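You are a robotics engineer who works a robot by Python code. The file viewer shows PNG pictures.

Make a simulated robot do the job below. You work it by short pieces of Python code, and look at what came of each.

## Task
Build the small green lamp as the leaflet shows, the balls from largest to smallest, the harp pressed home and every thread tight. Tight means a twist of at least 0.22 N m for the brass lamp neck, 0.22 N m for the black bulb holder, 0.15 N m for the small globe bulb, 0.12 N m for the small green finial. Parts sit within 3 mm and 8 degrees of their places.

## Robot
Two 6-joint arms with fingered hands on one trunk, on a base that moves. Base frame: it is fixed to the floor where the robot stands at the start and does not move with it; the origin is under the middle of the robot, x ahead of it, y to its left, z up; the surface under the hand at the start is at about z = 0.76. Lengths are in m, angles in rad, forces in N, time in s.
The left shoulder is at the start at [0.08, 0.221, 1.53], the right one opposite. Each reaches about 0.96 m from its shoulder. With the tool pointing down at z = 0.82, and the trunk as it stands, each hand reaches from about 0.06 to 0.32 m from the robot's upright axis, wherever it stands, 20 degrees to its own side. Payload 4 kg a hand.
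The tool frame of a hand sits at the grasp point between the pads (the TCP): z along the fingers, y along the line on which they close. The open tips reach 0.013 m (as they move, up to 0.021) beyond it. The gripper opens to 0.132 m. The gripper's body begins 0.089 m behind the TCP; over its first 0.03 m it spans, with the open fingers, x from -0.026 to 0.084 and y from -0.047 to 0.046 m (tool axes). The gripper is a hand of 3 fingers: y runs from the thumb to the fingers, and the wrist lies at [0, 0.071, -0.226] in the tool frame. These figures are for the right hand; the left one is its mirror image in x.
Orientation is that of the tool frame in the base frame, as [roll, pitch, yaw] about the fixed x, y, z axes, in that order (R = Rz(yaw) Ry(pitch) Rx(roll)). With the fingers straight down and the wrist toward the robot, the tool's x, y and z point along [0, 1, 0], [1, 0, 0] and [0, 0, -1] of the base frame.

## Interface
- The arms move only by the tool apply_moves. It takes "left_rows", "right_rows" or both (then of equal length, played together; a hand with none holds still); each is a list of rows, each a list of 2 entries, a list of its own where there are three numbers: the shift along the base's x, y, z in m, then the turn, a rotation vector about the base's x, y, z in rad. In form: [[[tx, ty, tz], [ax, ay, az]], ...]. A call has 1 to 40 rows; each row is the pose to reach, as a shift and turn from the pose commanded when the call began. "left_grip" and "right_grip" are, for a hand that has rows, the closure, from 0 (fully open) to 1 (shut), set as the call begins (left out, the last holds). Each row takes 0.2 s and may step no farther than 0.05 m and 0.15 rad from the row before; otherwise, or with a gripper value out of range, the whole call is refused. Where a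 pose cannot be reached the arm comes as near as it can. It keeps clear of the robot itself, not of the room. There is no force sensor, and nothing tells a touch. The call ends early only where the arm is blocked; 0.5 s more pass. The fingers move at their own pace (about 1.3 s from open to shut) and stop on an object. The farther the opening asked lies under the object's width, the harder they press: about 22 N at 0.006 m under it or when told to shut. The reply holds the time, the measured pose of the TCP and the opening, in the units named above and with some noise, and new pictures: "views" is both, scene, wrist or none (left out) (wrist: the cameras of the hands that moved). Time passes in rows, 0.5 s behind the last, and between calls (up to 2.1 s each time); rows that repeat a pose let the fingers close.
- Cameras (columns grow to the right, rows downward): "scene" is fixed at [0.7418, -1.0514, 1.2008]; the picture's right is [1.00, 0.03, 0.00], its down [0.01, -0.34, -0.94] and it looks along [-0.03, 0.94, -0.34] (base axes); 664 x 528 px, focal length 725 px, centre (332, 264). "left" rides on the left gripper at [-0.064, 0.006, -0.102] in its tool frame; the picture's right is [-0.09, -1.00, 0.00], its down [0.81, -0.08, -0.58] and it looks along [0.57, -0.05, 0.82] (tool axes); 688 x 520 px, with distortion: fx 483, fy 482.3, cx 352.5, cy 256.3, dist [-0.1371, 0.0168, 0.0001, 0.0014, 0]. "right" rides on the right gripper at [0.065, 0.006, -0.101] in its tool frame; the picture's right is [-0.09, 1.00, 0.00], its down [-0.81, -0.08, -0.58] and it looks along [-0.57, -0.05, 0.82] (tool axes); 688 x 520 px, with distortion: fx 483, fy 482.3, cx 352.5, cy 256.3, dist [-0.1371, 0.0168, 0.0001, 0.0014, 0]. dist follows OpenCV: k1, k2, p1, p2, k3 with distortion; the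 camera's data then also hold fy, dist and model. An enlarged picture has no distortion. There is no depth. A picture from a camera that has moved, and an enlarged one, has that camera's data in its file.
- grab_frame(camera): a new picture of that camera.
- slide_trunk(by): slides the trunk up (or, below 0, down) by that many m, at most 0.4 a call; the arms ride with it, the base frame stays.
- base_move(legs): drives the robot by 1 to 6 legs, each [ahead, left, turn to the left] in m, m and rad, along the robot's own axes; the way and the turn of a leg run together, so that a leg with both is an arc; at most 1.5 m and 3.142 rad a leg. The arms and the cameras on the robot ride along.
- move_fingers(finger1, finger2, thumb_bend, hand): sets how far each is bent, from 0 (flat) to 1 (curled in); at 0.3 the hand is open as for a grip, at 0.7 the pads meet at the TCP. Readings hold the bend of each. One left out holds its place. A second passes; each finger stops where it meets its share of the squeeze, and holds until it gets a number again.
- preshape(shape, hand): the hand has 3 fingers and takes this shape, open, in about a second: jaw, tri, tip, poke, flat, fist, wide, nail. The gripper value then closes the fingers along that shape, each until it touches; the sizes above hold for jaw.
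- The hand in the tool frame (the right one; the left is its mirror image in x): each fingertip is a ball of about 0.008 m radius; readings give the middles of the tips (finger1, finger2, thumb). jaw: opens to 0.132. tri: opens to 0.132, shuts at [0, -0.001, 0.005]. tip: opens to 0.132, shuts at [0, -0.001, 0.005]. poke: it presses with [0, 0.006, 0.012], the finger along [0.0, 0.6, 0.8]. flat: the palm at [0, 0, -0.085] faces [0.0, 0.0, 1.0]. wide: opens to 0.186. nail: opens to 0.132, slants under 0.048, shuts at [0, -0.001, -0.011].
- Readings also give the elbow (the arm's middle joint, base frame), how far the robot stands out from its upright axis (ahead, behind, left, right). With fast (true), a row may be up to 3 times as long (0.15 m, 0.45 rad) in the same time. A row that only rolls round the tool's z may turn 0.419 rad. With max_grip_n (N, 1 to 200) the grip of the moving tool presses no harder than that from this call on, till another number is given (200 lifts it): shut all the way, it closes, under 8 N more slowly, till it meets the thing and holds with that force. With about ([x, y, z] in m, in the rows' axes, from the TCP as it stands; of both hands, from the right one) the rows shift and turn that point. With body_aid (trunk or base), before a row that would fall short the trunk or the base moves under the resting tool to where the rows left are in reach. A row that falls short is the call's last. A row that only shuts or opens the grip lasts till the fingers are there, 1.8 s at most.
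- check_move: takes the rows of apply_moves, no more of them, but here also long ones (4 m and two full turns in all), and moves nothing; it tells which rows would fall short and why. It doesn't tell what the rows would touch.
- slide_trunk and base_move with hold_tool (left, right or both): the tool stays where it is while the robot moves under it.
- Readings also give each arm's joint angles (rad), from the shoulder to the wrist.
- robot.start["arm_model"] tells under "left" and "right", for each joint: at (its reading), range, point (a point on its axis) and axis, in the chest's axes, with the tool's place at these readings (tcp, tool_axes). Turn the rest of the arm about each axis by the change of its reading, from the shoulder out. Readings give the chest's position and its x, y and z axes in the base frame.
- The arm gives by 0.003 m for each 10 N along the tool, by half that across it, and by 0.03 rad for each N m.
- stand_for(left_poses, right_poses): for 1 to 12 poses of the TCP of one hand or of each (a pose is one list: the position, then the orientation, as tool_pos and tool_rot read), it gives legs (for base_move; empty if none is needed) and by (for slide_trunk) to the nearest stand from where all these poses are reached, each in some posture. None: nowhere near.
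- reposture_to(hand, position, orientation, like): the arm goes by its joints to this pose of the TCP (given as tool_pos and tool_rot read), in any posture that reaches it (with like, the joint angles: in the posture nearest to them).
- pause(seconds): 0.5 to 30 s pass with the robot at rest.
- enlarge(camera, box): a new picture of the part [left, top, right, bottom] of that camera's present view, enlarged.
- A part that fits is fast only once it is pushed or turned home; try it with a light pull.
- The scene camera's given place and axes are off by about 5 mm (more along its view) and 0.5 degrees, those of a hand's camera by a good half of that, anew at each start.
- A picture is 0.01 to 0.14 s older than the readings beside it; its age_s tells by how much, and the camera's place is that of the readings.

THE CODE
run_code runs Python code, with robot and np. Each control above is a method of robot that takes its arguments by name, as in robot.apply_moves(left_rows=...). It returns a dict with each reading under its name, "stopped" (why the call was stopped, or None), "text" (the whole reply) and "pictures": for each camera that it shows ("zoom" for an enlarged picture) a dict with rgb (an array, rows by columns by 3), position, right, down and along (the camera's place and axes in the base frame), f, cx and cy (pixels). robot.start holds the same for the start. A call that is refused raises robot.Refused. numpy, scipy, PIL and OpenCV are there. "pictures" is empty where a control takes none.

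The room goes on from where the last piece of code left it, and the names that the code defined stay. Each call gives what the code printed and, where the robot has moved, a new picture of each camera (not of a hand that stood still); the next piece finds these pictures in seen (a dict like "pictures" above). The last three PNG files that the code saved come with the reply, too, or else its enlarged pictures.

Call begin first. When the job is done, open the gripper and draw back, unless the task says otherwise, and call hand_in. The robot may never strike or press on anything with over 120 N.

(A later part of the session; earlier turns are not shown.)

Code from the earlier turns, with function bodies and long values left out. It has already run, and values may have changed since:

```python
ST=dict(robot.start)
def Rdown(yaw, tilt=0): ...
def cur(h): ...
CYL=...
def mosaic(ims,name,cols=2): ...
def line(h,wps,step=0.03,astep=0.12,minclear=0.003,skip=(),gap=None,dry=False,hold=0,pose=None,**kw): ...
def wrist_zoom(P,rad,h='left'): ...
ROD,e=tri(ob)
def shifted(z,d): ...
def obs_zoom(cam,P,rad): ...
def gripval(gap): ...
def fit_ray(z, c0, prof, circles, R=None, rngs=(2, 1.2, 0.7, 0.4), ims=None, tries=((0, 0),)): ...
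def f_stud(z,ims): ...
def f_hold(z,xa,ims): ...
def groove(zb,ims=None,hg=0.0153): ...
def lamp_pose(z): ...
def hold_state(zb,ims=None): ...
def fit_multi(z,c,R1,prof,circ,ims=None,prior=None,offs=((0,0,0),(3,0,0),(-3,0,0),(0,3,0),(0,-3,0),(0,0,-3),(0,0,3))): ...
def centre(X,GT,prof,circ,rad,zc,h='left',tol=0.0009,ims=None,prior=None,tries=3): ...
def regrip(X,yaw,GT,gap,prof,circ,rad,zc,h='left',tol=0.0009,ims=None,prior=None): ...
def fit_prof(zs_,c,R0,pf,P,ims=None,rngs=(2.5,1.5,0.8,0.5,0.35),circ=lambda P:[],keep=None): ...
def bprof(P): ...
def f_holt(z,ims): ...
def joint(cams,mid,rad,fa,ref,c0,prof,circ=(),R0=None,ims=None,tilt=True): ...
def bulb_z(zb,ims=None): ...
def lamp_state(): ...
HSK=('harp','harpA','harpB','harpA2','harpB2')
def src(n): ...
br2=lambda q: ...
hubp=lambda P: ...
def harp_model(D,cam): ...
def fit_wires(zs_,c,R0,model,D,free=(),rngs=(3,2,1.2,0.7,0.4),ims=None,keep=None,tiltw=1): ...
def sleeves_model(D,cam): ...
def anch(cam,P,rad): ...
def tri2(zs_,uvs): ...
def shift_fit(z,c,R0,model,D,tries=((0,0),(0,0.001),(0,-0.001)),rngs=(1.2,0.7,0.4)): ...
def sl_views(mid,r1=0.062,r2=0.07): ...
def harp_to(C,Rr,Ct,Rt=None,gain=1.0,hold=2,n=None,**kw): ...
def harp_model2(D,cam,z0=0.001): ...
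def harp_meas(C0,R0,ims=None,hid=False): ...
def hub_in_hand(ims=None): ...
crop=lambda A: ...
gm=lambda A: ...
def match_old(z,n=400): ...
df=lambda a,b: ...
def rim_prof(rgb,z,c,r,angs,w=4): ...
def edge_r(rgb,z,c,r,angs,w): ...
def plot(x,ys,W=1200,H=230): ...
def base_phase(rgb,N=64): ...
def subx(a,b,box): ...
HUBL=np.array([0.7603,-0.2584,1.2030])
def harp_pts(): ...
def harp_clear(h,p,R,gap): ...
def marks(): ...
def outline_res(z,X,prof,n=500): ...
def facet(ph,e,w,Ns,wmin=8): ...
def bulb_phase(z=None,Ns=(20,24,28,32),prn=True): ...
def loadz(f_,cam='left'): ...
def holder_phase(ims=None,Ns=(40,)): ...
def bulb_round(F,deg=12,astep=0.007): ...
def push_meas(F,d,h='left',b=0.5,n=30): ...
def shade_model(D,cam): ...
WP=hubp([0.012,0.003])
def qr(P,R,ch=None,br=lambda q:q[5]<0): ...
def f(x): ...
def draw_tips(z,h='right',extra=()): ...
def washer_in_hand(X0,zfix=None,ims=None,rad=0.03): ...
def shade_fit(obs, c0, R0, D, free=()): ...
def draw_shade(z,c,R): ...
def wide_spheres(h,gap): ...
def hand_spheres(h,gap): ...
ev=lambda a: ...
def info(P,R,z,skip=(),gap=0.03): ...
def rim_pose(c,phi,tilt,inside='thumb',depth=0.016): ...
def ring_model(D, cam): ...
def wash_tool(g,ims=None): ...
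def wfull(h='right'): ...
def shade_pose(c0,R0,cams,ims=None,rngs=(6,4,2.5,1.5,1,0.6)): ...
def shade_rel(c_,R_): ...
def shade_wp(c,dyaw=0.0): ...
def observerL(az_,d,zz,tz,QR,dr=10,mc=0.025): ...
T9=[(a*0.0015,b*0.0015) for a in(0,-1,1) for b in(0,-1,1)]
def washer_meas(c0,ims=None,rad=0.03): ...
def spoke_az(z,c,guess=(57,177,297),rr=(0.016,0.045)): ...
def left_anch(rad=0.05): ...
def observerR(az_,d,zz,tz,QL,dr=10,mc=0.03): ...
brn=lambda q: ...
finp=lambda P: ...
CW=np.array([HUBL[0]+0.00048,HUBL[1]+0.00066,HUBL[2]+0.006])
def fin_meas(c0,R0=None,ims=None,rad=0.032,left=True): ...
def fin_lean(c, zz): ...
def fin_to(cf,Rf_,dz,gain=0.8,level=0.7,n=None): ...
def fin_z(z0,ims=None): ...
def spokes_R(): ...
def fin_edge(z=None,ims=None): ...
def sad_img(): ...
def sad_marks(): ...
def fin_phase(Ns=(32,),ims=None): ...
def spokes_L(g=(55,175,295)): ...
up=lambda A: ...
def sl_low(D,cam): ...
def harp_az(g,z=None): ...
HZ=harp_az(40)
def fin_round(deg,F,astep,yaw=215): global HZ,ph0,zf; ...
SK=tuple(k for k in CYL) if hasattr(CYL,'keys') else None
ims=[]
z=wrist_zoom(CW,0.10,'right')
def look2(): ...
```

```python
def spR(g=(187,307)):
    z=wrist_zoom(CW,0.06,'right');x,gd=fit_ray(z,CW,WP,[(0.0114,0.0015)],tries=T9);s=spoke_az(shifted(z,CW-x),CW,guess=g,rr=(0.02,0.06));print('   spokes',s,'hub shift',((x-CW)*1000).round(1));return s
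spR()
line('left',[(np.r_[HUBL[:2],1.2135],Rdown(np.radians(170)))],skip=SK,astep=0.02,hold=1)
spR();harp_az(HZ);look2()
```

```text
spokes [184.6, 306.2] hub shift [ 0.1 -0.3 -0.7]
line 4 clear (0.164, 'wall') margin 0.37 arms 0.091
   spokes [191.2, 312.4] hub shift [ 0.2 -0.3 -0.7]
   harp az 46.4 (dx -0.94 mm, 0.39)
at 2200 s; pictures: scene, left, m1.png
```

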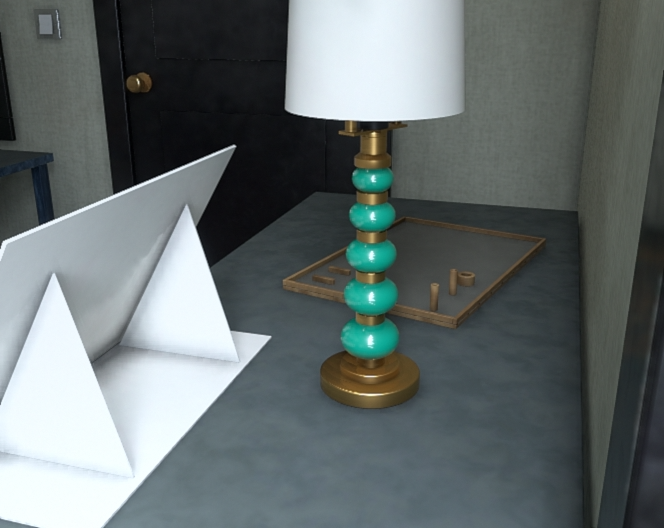

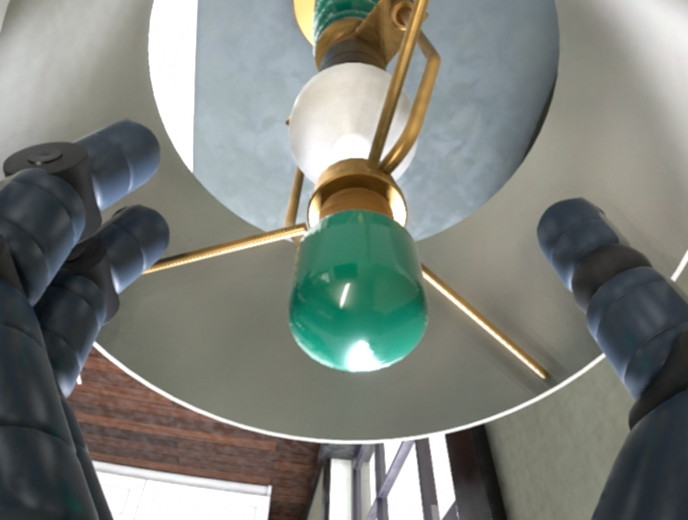

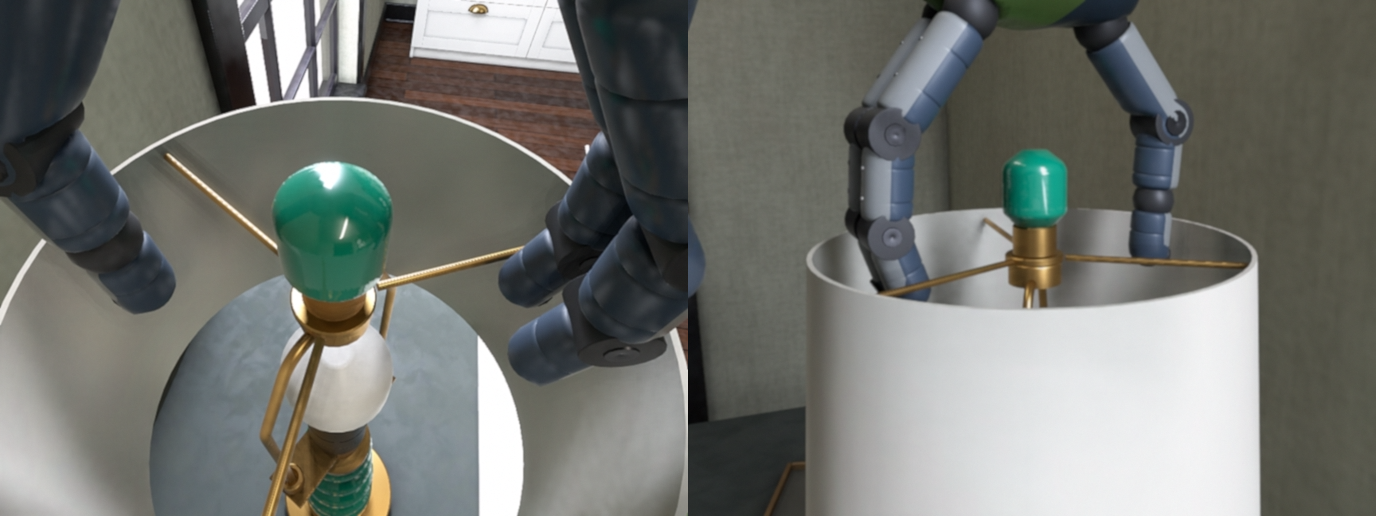

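```python
HZ=46.4
line('left',[(np.r_[HUBL[:2],1.2135],Rdown(np.radians(163)))],skip=SK,astep=0.04)
line('left',[(np.r_[HUBL[:2],1.2435],Rdown(np.radians(163)))],skip=SK,step=0.015,hold=1)
HZ=harp_az(HZ);spR((191,312))
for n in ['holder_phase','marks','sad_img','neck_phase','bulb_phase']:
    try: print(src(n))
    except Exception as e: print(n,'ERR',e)
import types
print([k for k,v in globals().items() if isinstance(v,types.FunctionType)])
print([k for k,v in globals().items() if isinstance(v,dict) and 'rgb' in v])
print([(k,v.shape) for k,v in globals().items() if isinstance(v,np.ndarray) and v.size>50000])
```

```text
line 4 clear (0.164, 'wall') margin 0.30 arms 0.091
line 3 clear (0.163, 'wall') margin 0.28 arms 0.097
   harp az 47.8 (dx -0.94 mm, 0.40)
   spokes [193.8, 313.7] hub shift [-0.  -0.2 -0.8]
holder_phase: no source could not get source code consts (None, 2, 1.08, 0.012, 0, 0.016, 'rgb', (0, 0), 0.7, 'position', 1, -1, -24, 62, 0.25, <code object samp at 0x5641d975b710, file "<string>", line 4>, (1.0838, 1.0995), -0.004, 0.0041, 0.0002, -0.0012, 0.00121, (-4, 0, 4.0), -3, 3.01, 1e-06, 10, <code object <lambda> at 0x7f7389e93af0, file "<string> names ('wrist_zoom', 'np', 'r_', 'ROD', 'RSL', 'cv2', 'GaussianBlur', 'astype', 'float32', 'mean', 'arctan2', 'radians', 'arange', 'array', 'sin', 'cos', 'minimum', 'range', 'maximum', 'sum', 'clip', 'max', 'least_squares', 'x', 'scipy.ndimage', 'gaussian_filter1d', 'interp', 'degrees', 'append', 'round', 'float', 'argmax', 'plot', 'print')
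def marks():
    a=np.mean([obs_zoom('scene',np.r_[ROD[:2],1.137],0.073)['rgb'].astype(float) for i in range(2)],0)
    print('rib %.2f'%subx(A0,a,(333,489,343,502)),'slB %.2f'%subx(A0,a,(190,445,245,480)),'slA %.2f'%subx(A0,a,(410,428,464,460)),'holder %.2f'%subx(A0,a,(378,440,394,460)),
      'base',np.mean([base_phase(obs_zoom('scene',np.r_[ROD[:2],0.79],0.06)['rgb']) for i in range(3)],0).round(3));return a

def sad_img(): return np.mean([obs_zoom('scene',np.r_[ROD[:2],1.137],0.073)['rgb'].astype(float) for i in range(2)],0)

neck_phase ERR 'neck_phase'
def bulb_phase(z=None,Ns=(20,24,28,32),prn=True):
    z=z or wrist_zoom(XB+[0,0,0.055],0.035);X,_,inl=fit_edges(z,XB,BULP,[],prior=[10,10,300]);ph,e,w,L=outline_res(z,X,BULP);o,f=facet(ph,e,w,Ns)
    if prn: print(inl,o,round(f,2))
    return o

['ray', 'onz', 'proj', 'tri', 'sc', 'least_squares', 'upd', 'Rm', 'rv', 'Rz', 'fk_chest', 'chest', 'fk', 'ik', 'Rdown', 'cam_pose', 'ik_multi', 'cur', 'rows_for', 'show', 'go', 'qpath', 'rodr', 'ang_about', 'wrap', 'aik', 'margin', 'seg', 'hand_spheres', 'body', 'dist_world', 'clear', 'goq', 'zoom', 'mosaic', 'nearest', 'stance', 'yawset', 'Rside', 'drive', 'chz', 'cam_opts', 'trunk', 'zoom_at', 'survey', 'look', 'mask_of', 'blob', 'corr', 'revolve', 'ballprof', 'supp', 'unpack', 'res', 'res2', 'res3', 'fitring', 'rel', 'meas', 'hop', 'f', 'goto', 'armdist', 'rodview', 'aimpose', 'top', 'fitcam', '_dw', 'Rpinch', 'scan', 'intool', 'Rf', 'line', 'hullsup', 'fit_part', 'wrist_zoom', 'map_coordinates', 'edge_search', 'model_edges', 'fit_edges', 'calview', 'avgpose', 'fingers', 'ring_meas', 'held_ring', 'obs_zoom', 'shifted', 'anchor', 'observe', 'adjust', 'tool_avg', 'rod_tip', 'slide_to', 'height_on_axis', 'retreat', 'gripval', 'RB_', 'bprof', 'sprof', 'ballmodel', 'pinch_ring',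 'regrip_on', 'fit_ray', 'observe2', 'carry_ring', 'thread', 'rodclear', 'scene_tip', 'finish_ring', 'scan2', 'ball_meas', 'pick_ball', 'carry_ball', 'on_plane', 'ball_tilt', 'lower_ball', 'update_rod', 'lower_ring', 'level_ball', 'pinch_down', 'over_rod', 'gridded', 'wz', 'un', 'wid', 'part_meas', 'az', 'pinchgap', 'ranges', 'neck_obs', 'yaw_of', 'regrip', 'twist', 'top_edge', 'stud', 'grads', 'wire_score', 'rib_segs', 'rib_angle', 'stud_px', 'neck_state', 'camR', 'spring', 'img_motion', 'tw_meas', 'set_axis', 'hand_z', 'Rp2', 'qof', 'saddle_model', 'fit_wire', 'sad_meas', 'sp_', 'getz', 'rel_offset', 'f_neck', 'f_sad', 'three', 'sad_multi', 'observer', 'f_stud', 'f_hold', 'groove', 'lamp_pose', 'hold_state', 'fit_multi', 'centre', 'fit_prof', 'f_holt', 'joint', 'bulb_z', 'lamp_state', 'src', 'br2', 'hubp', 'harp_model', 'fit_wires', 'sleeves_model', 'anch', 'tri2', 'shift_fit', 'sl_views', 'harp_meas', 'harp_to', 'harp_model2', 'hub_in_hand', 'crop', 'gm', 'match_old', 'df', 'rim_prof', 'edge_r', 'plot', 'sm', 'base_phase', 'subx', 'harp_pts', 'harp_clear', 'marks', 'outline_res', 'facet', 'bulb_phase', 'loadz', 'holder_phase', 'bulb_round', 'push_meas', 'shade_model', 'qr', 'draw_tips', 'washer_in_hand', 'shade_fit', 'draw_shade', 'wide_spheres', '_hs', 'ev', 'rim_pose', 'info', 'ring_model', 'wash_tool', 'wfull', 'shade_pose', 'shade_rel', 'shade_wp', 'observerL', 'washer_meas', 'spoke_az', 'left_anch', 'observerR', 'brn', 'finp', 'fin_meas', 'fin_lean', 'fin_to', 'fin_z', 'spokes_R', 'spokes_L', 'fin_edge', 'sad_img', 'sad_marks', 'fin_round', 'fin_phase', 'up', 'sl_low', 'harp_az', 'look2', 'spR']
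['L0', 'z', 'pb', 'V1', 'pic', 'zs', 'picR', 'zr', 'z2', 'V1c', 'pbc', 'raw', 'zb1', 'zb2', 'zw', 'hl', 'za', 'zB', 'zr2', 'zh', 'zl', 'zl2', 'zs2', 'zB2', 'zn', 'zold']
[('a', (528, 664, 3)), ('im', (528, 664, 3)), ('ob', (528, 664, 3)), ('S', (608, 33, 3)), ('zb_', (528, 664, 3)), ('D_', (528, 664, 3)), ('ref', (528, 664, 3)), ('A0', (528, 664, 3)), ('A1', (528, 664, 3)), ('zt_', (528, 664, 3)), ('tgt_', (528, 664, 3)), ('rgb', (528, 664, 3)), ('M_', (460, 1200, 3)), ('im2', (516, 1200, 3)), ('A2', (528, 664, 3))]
at 2202 s; pictures: scene, left, 4340_zoom.png, 4342_zoom.png
```

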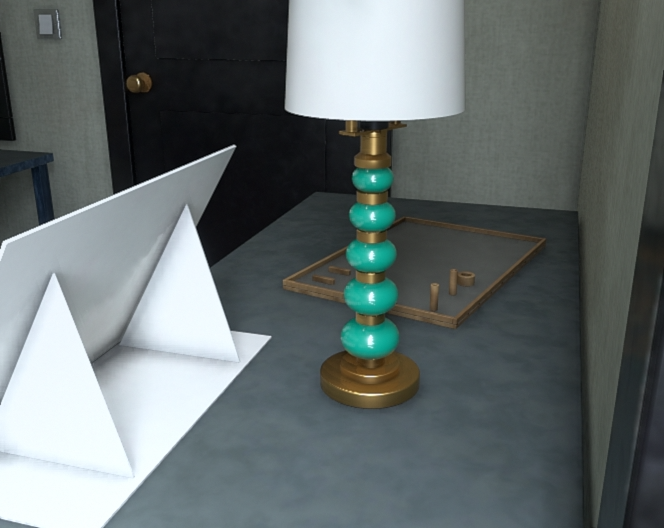

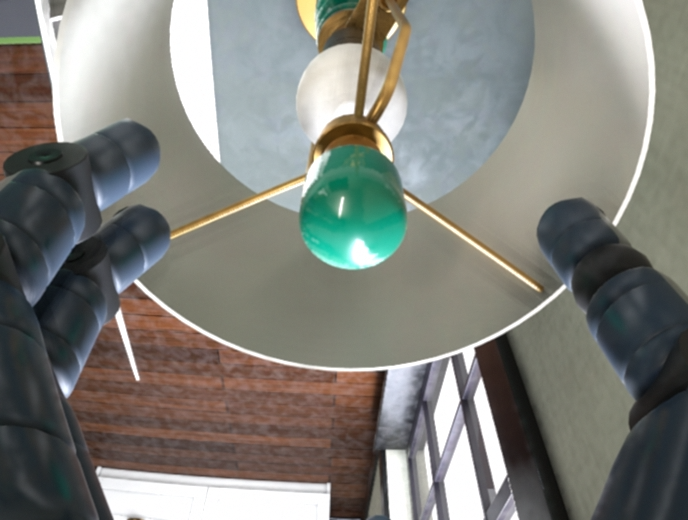

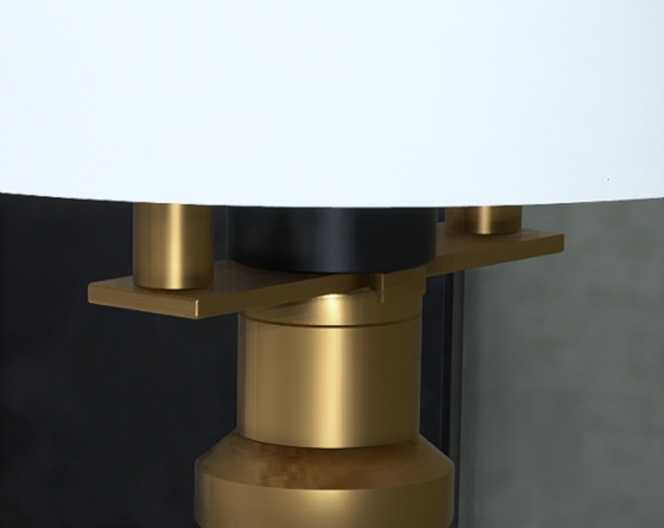

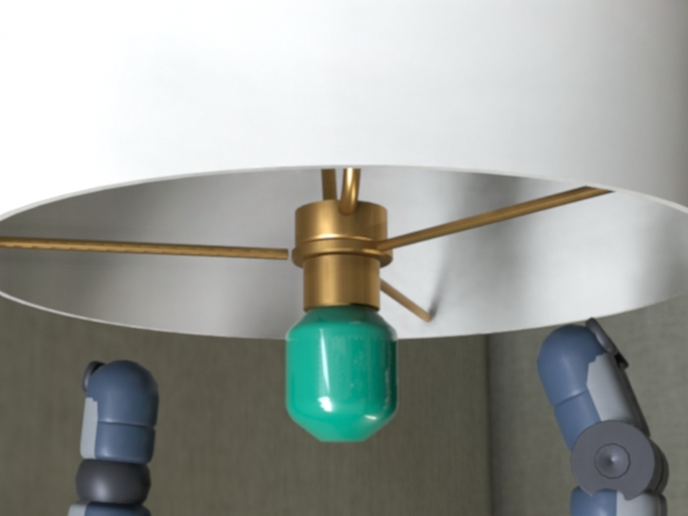

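```python
line('left',[(np.r_[HUBL[:2],1.2435],Rdown(np.radians(215)))],skip=SK,hold=1,grip=gripval(0.06))
ph0=fin_phase()[0][2]
def bph(n=3): 
    v=np.mean([base_phase(obs_zoom('scene',np.r_[ROD[:2],0.79],0.06)['rgb']) for i in range(n)],0).round(3);print('   base',v);return v
B0=bph()
T,ims=fin_round(20,10,0.02);bph()
ims.append(obs_zoom('scene',np.r_[ROD[:2],1.068],0.04)['rgb']);mosaic(ims,'m1.png',2)
```

```text
line 8 clear (0.164, 'wall') margin 0.27 arms 0.087
   finial phase [0.93] [(32, 0.16, 2.6)] 0.73
   base [-0.113  0.014  2.5    0.012]
grip off [-0.1  0.2 -0.4] [0.93] 1 
spring [-0.0003 -0.0006 -0.0015] later [-0.0001 -0.0005 -0.0016] -> 0.05 / 0.05 Nm gap 0.0178
edge 12.36 edge 12.36 gap 0.04
   finial phase [0.79] [(32, 0.21, -1.43)] 0.51
   harp az 47.3 (dx -0.86 mm, 0.40)
   spokes L [39.3, 190.4, 311.3] 0.81
   => T 0.05 finial turned 4.0 (mod 11.25), neck 0.5, shade vs harp -17.0
   base [-0.117  0.013  2.56   0.013]
at 2216 s; pictures: scene, left, m1.png
```

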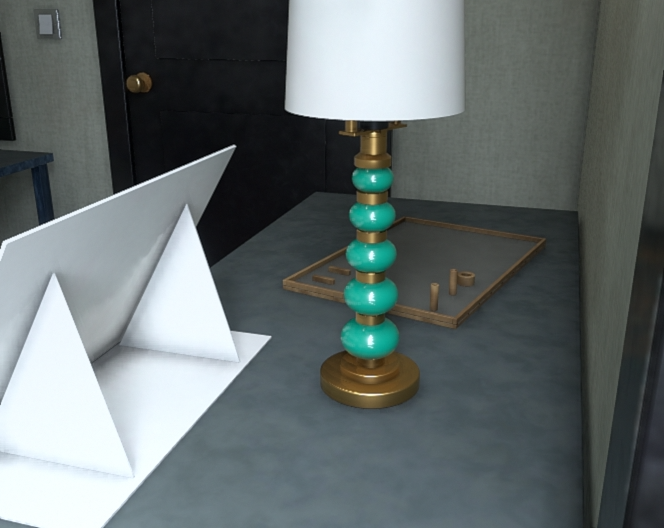

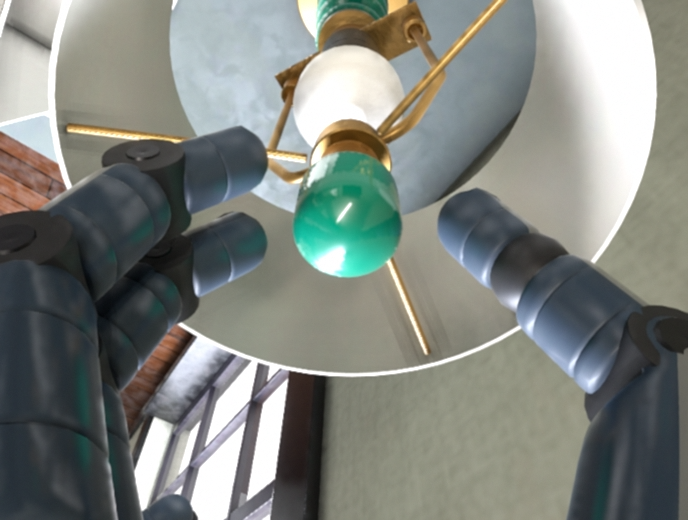

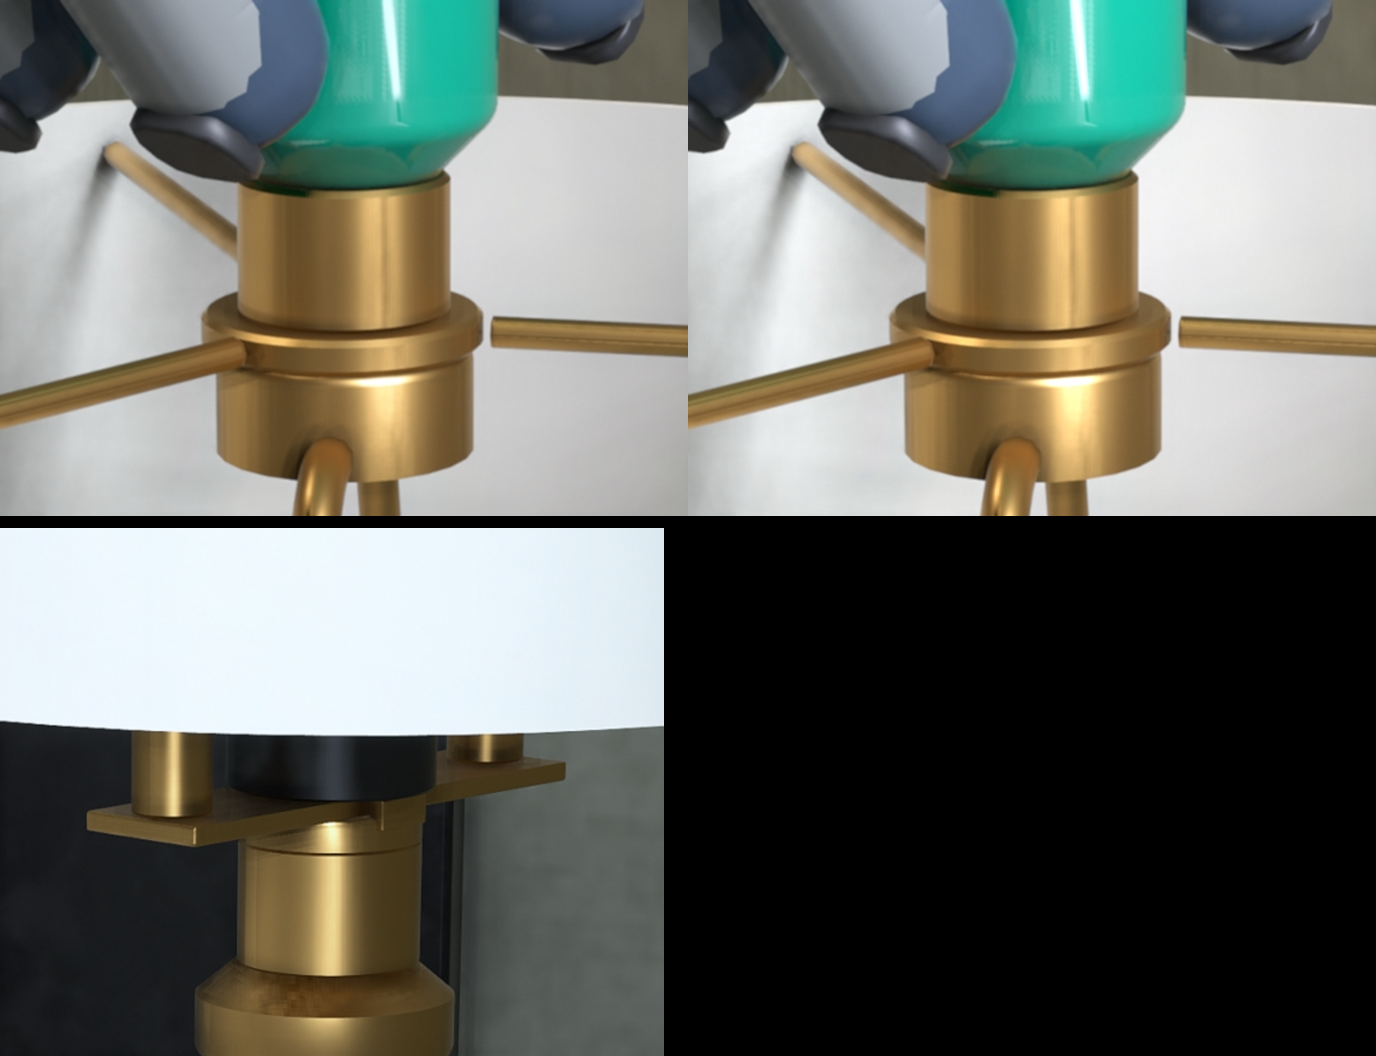

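```python
line('left',[(np.r_[HUBL[:2],1.2435],Rdown(np.radians(219)))],skip=SK,gap=0.095,grip=gripval(0.095),hold=2)
print(ST['left_fingertips'],ST['left_finger_gap'],cur('left')[0])
spR((191,311))
line('left',[(np.r_[HUBL[:2],1.2135],Rdown(np.radians(219)))],skip=SK,step=0.01,hold=1)
line('left',[(np.r_[HUBL[:2],1.2135],Rdown(np.radians(206)))],skip=SK,astep=0.02,hold=1)
spR((186,306));harp_az(HZ);look2()
```

```text
line 4 clear (0.177, 'wall') margin 0.24 arms 0.095
[[-0.0115, 0.0554, 0.0059], [0.0113, 0.0549, 0.0053], [0.0004, -0.0574, 0.0044]] 0.0953 [ 0.7615 -0.2605  1.2426]
   spokes [194.5, 312.3] hub shift [ 0.  -0.2 -0.7]
line 3 clear (0.19, 'wall') margin 0.26 arms 0.083
line 12 clear (0.18, 'wall') margin 0.30 arms 0.083
   spokes [194.0, 306.9] hub shift [-0.1 -0.1 -0.8]
   harp az 42.0 (dx -0.86 mm, 0.44)
at 2222 s; pictures: scene, left, m1.png
```

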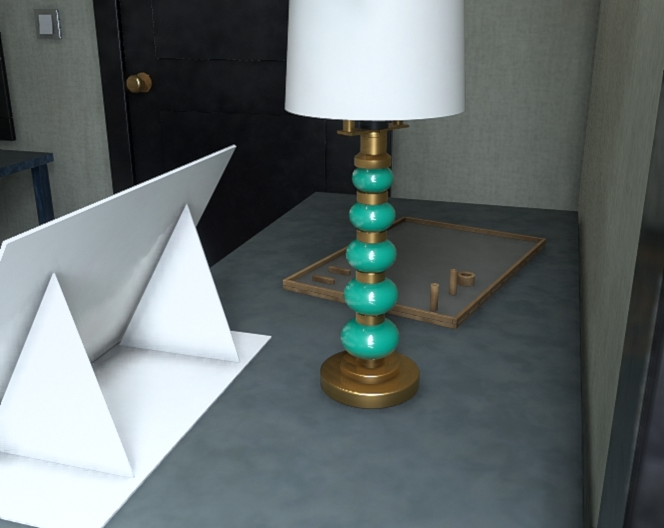

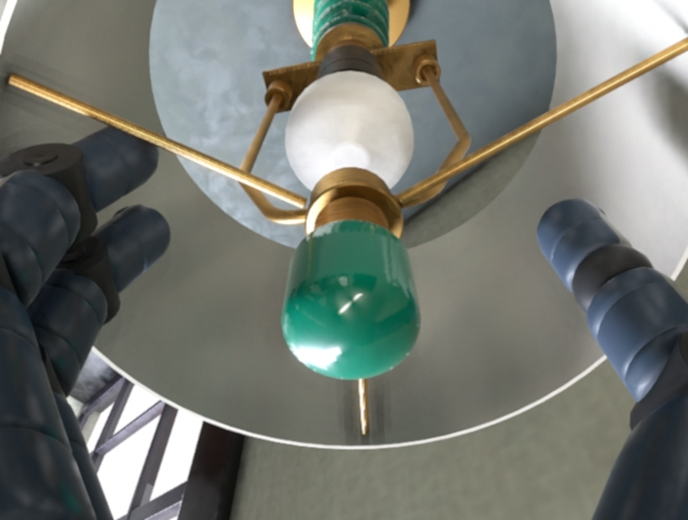

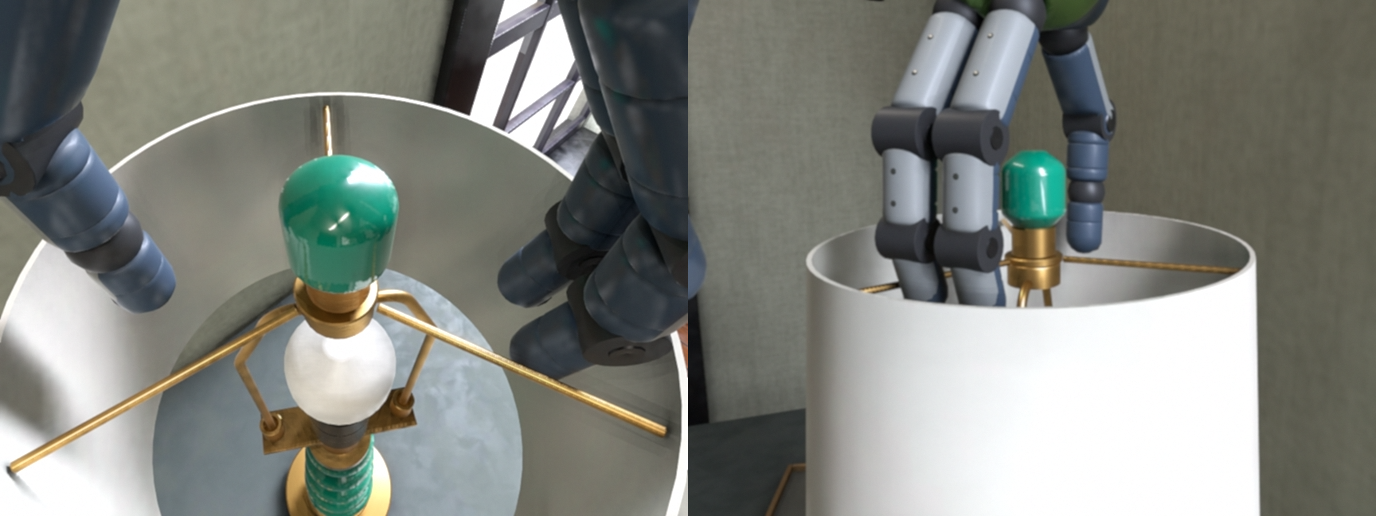

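```python
HZ=42.0
def step_sh(yaw):
    global HZ
    line('left',[(np.r_[HUBL[:2],1.2135],Rdown(np.radians(yaw)))],skip=SK,astep=0.02,hold=1)
    s=spR((yaw-20,yaw+100));HZ=harp_az(HZ-3);print('   shade vs harp %.1f'%(s[1]-270-HZ))
step_sh(199);step_sh(192);look2()
```

```text
line 7 clear (0.175, 'wall') margin 0.38 arms 0.083
   spokes [186.2, 300.7] hub shift [ 0.1 -0.2 -0.7]
   harp az 36.1 (dx -0.78 mm, 0.46)
   shade vs harp -5.4
line 6 clear (0.171, 'wall') margin 0.45 arms 0.082
   spokes [210.2, 294.0] hub shift [ 0.3 -0.4 -0.7]
   harp az 29.8 (dx -0.70 mm, 0.47)
   shade vs harp -5.8
at 2226 s; pictures: scene, left, m1.png
```

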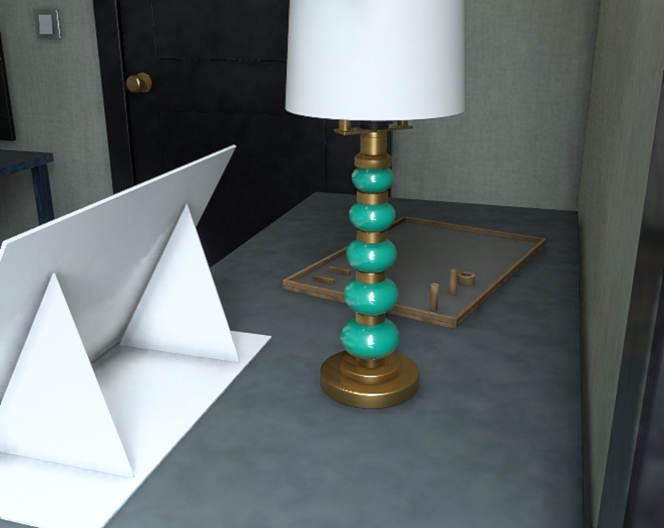

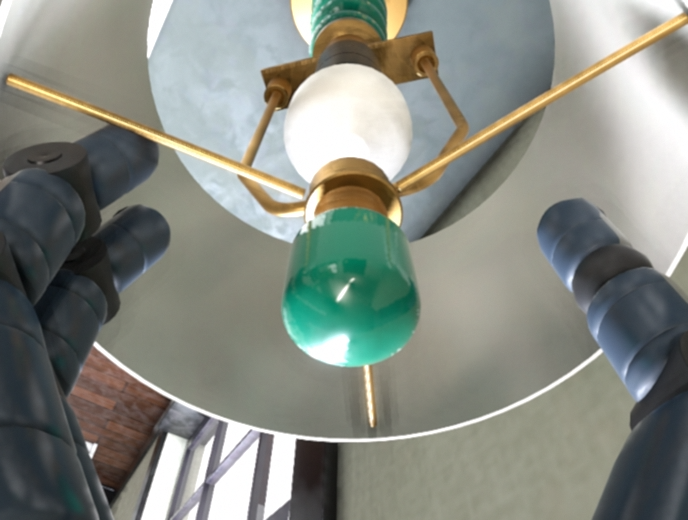

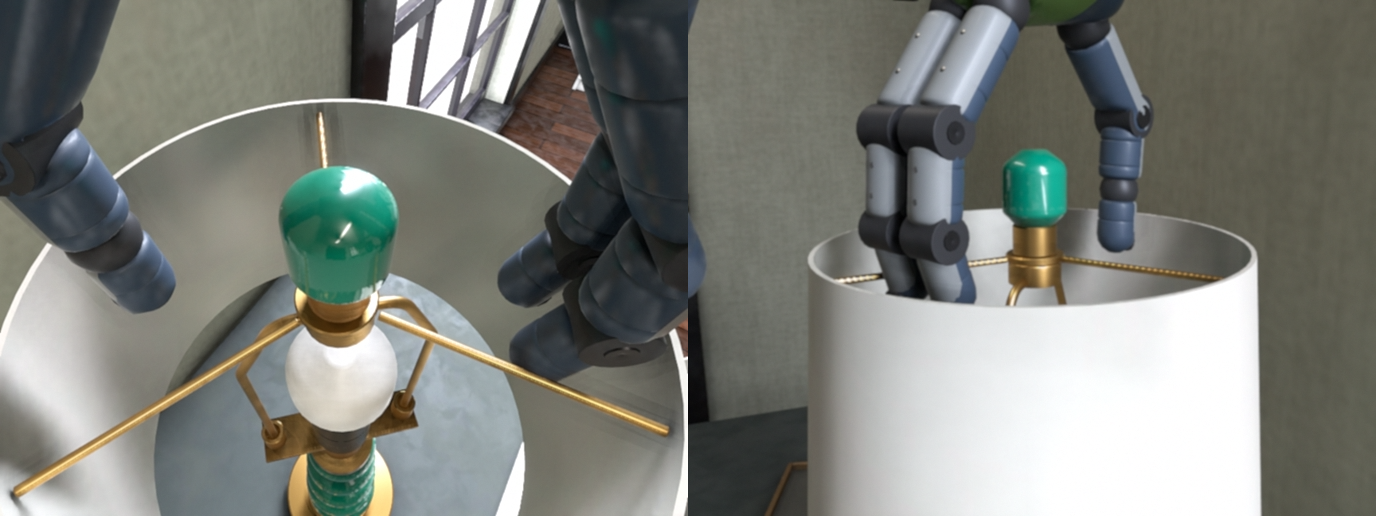

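```python
step_sh(188);bph();look2()
```

```text
line 4 clear (0.169, 'wall') margin 0.49 arms 0.083
   spokes [195.8, 291.3] hub shift [ 0.2 -0.3 -0.7]
   harp az 27.3 (dx -0.63 mm, 0.47)
   shade vs harp -6.0
   base [-0.187  0.012  2.67   0.011]
at 2227 s; pictures: scene, left, m1.png
```

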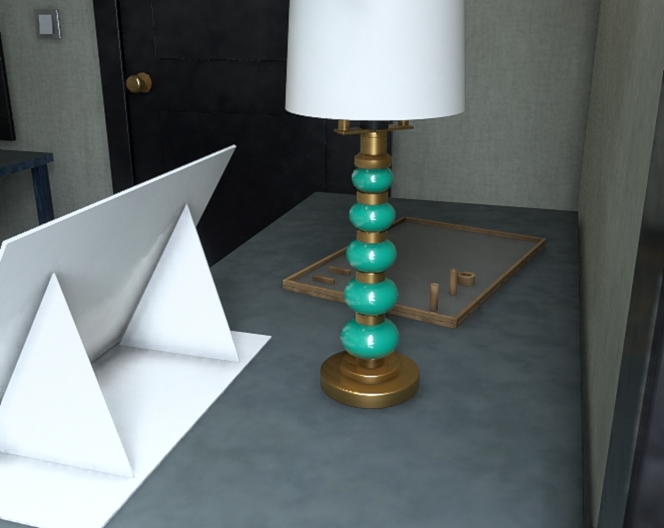

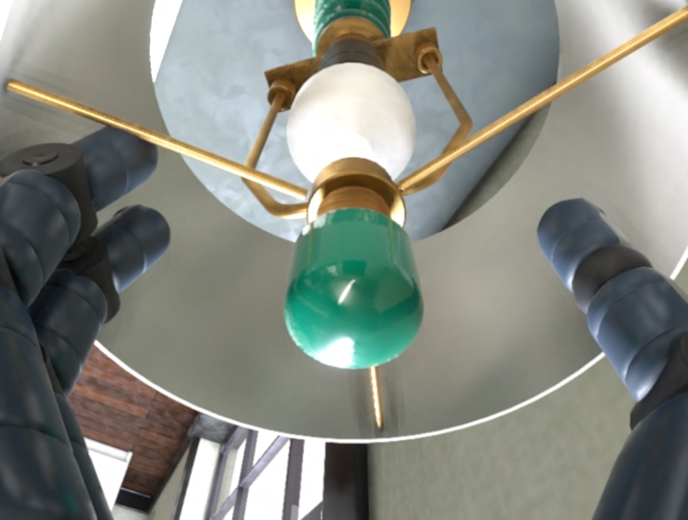

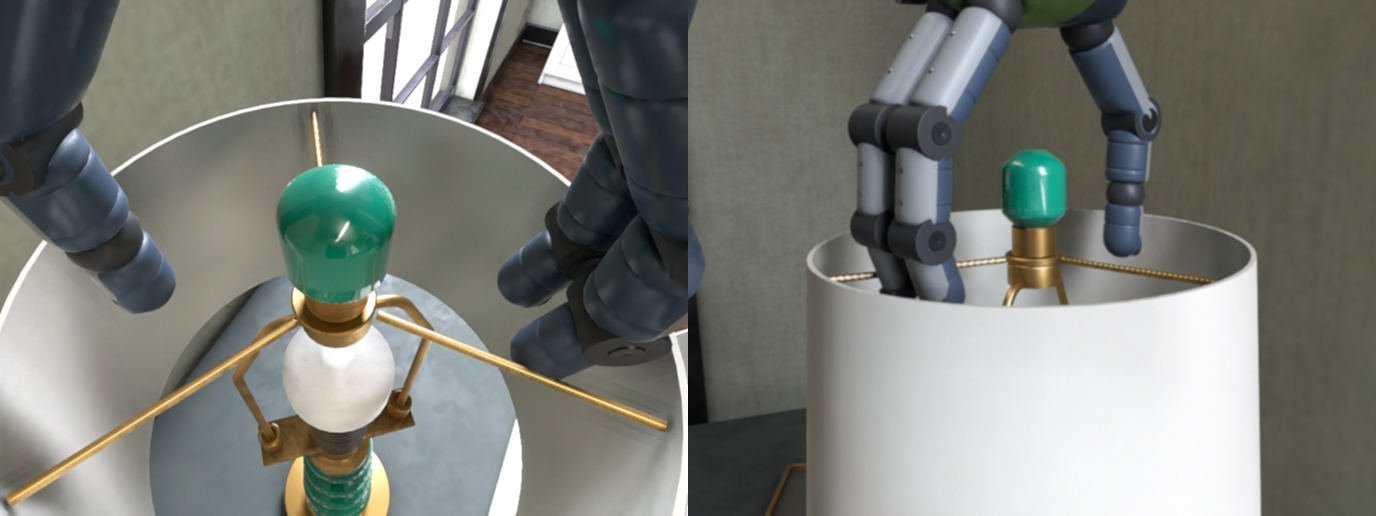

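```python
step_sh(184);bph();look2()
```

```text
line 4 clear (0.168, 'wall') margin 0.52 arms 0.084
   spokes [202.4, 284.0] hub shift [-0.4  0.2 -0.5]
   harp az 26.5 (dx -1.25 mm, 0.46)
   shade vs harp -12.5
   base [-1.597  0.006  2.43   0.011]
at 2228 s; pictures: scene, left, m1.png
```

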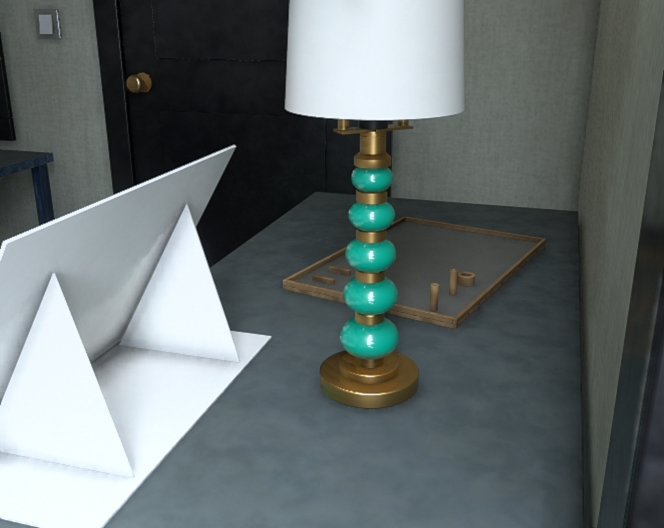

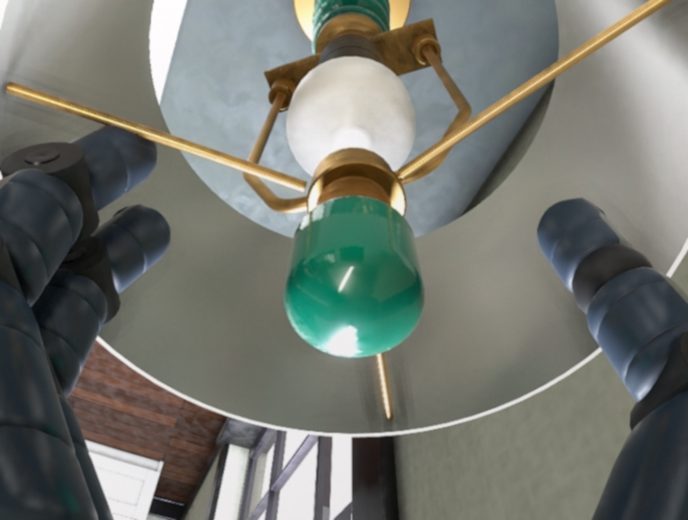

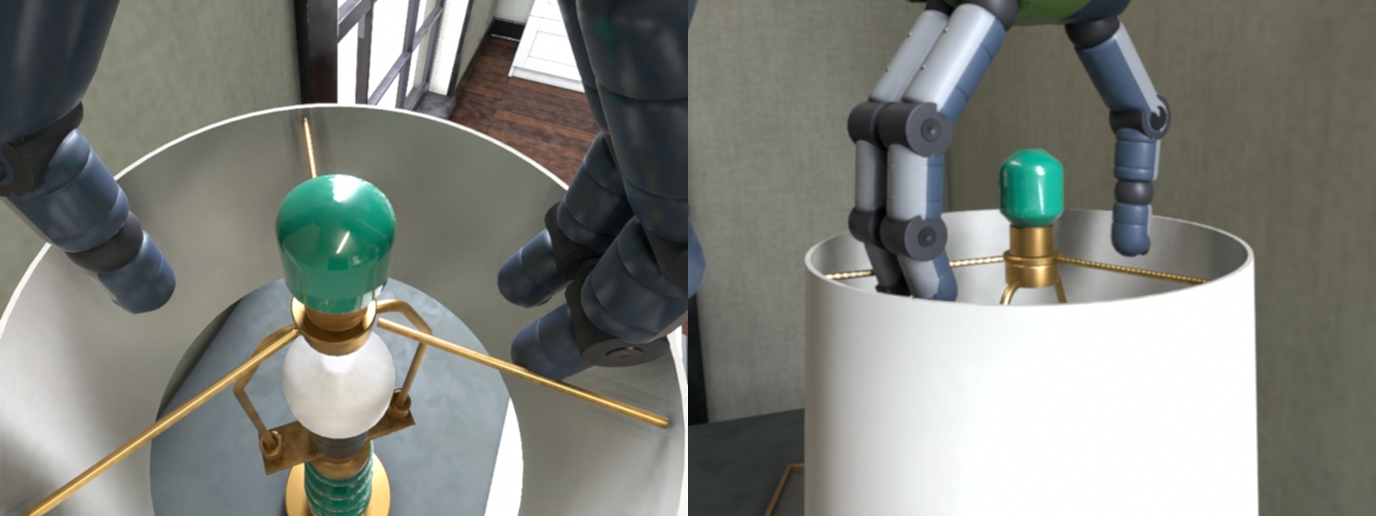

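```python
line('left',[(np.r_[HUBL[:2],1.2135],Rdown(np.radians(192)))],skip=SK,astep=0.03)
line('left',[(np.r_[HUBL[:2],1.2435],Rdown(np.radians(192)))],skip=SK,step=0.015,hold=1)
spR((165,285));HZ=harp_az(HZ);spokes_L((45,165,285));bph();look2()
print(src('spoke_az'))
```

```text
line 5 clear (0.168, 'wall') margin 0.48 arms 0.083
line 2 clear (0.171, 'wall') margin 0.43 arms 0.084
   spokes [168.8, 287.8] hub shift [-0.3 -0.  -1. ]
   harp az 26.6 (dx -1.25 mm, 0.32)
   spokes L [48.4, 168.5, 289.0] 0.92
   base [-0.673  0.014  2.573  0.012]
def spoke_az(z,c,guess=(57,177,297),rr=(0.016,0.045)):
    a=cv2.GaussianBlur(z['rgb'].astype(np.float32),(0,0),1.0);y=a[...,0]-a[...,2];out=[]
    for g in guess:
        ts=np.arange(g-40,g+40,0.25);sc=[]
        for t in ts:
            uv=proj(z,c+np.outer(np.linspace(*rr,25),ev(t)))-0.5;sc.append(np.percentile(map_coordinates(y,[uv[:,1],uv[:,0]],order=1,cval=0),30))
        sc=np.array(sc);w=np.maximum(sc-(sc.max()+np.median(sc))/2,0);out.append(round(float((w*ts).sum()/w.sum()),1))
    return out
at 2231 s; pictures: scene, left, m1.png
```

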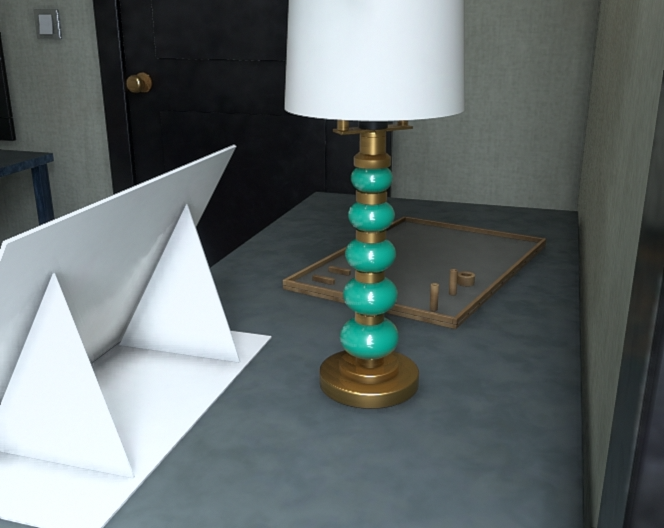

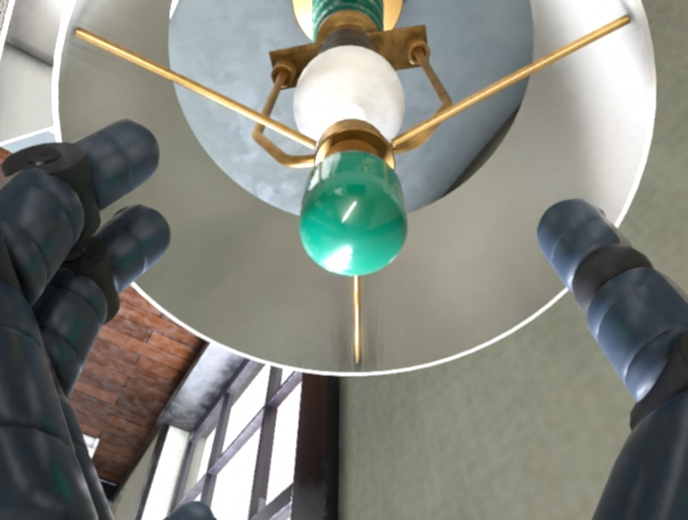

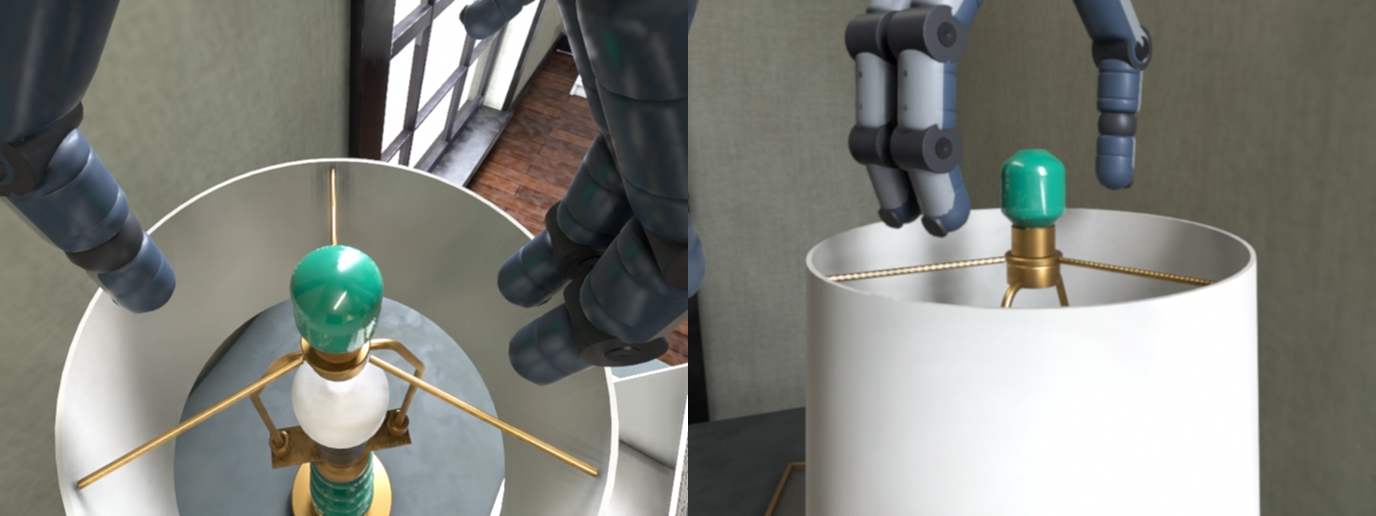

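```python
HUBL=HUBL+np.array([-0.0005,0.0001,0]);CW=CW+np.array([-0.0005,0.0001,0])
tp=np.array(ST['left_fingertips']);print(tp)
f_=np.array([-0.0117,0.055,0]);t_=np.array([0.0004,-0.0567,0]);rr=np.linalg.norm(f_-t_)/np.sqrt(3)
def two_pose(A,z=1.2135,dl=7.5):
    P1=rr*ev(A+dl);P2=rr*ev(A-120+dl);d=P1-P2
    yaw=np.arctan2(d[1],d[0])+np.arctan2(-(f_-t_)[0],(f_-t_)[1]);R=Rdown(yaw);p=P1-R@f_
    assert np.linalg.norm(p+R@t_-P2)<1e-4,(p+R@t_-P2)
    return np.r_[CW[:2]+p[:2],z],R
p,R=two_pose(168.5+6);print(p,np.degrees(np.arctan2(R[1,1],R[0,1]))%360)
line('left',[two_pose(174.5,1.2435),two_pose(174.5)]+[two_pose(a) for a in(160,145,130,120)],skip=SK,dry=True)
line('left',[two_pose(174.5,1.2435)],skip=SK,step=0.012,hold=1);look2();print(cur('left')[0])
```

```text
[[-0.0118  0.0553  0.0045]
 [ 0.0113  0.0549  0.0053]
 [ 0.0004 -0.0574  0.0044]]
[ 0.7459 -0.2351  1.2135] 218.18250767120577
line 17 clear (0.161, 'wall') margin 0.18 arms 0.082
line 4 clear (0.181, 'wall') margin 0.18 arms 0.085
[ 0.7463 -0.2343  1.2429]
at 2232 s; pictures: scene, left, m1.png
```

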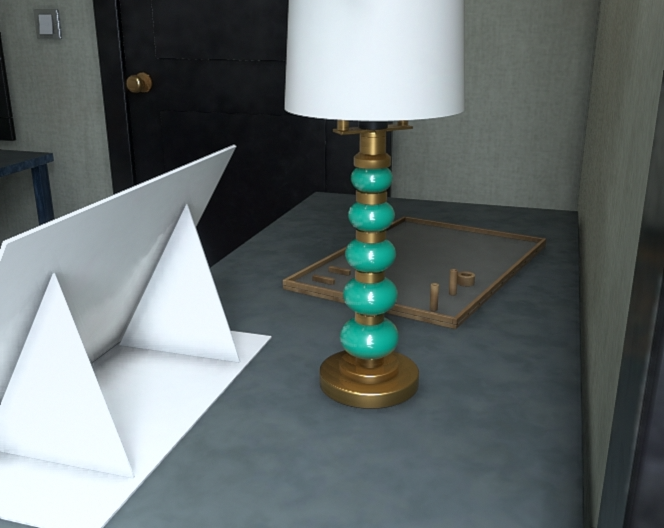

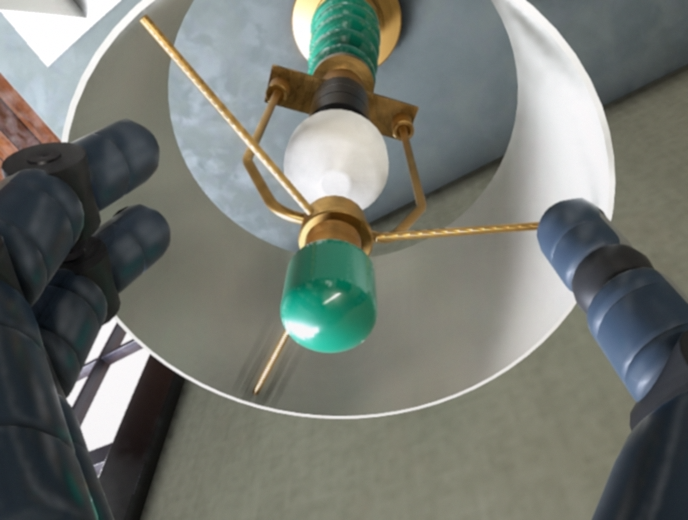

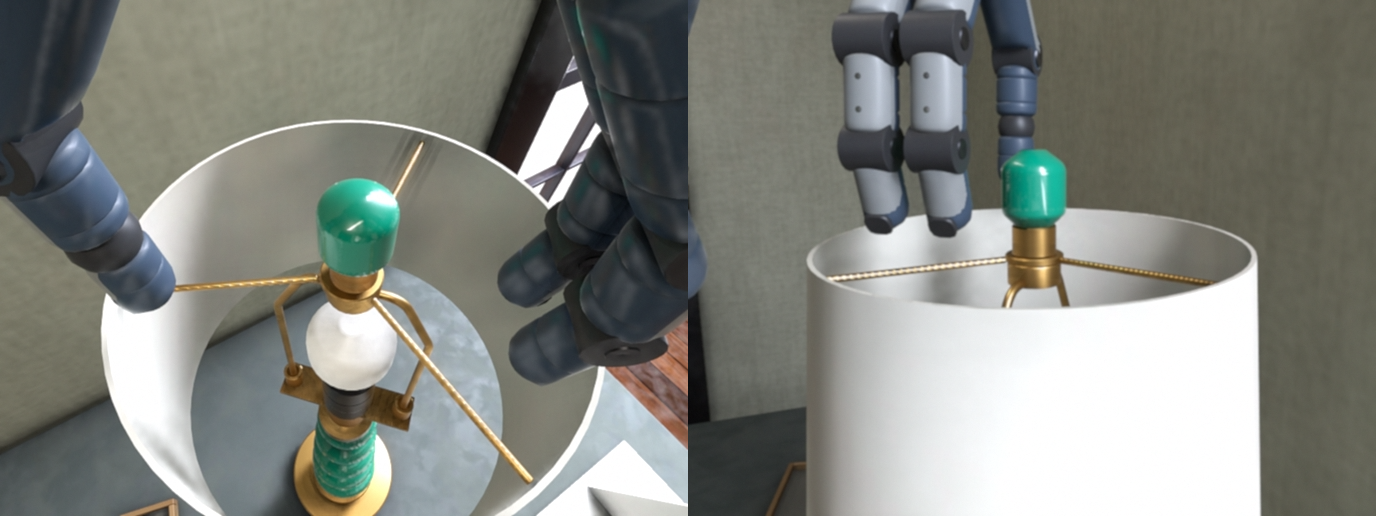

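```python
line('left',[two_pose(174.5)],skip=SK,step=0.01,hold=1)
def sh_state(A):
    global HZ
    z=wrist_zoom(CW,0.06,'right');x,gd=fit_ray(z,CW,WP,[(0.0114,0.0015)],tries=T9);s=spoke_az(shifted(z,CW-x),CW,guess=(A+120,),rr=(0.016,0.035))
    HZ=harp_az(HZ);p,R=cur('left');print('   hand yaw %.1f'%(np.degrees(np.arctan2(R[1,1],R[0,1]))%360),'spoke',s,'hub',((x-CW)*1000).round(1),'shade vs harp %.1f'%(s[0]-270-HZ))
sh_state(168)
line('left',[two_pose(171.5),two_pose(168.5)],skip=SK,astep=0.02,hold=1);sh_state(168);look2()
```

```text
line 3 clear (0.203, 'board') margin 0.20 arms 0.082
   harp az 26.6 (dx -1.25 mm, 0.32)
   hand yaw 218.2 spoke [282.5] hub [ 0.1 -0.2 -0.7] shade vs harp -14.1
line 6 clear (0.202, 'board') margin 0.24 arms 0.082
   harp az 26.6 (dx -1.25 mm, 0.32)
   hand yaw 212.5 spoke [282.6] hub [ 0.3 -0.4 -0.7] shade vs harp -14.0
at 2235 s; pictures: scene, left, m1.png
```

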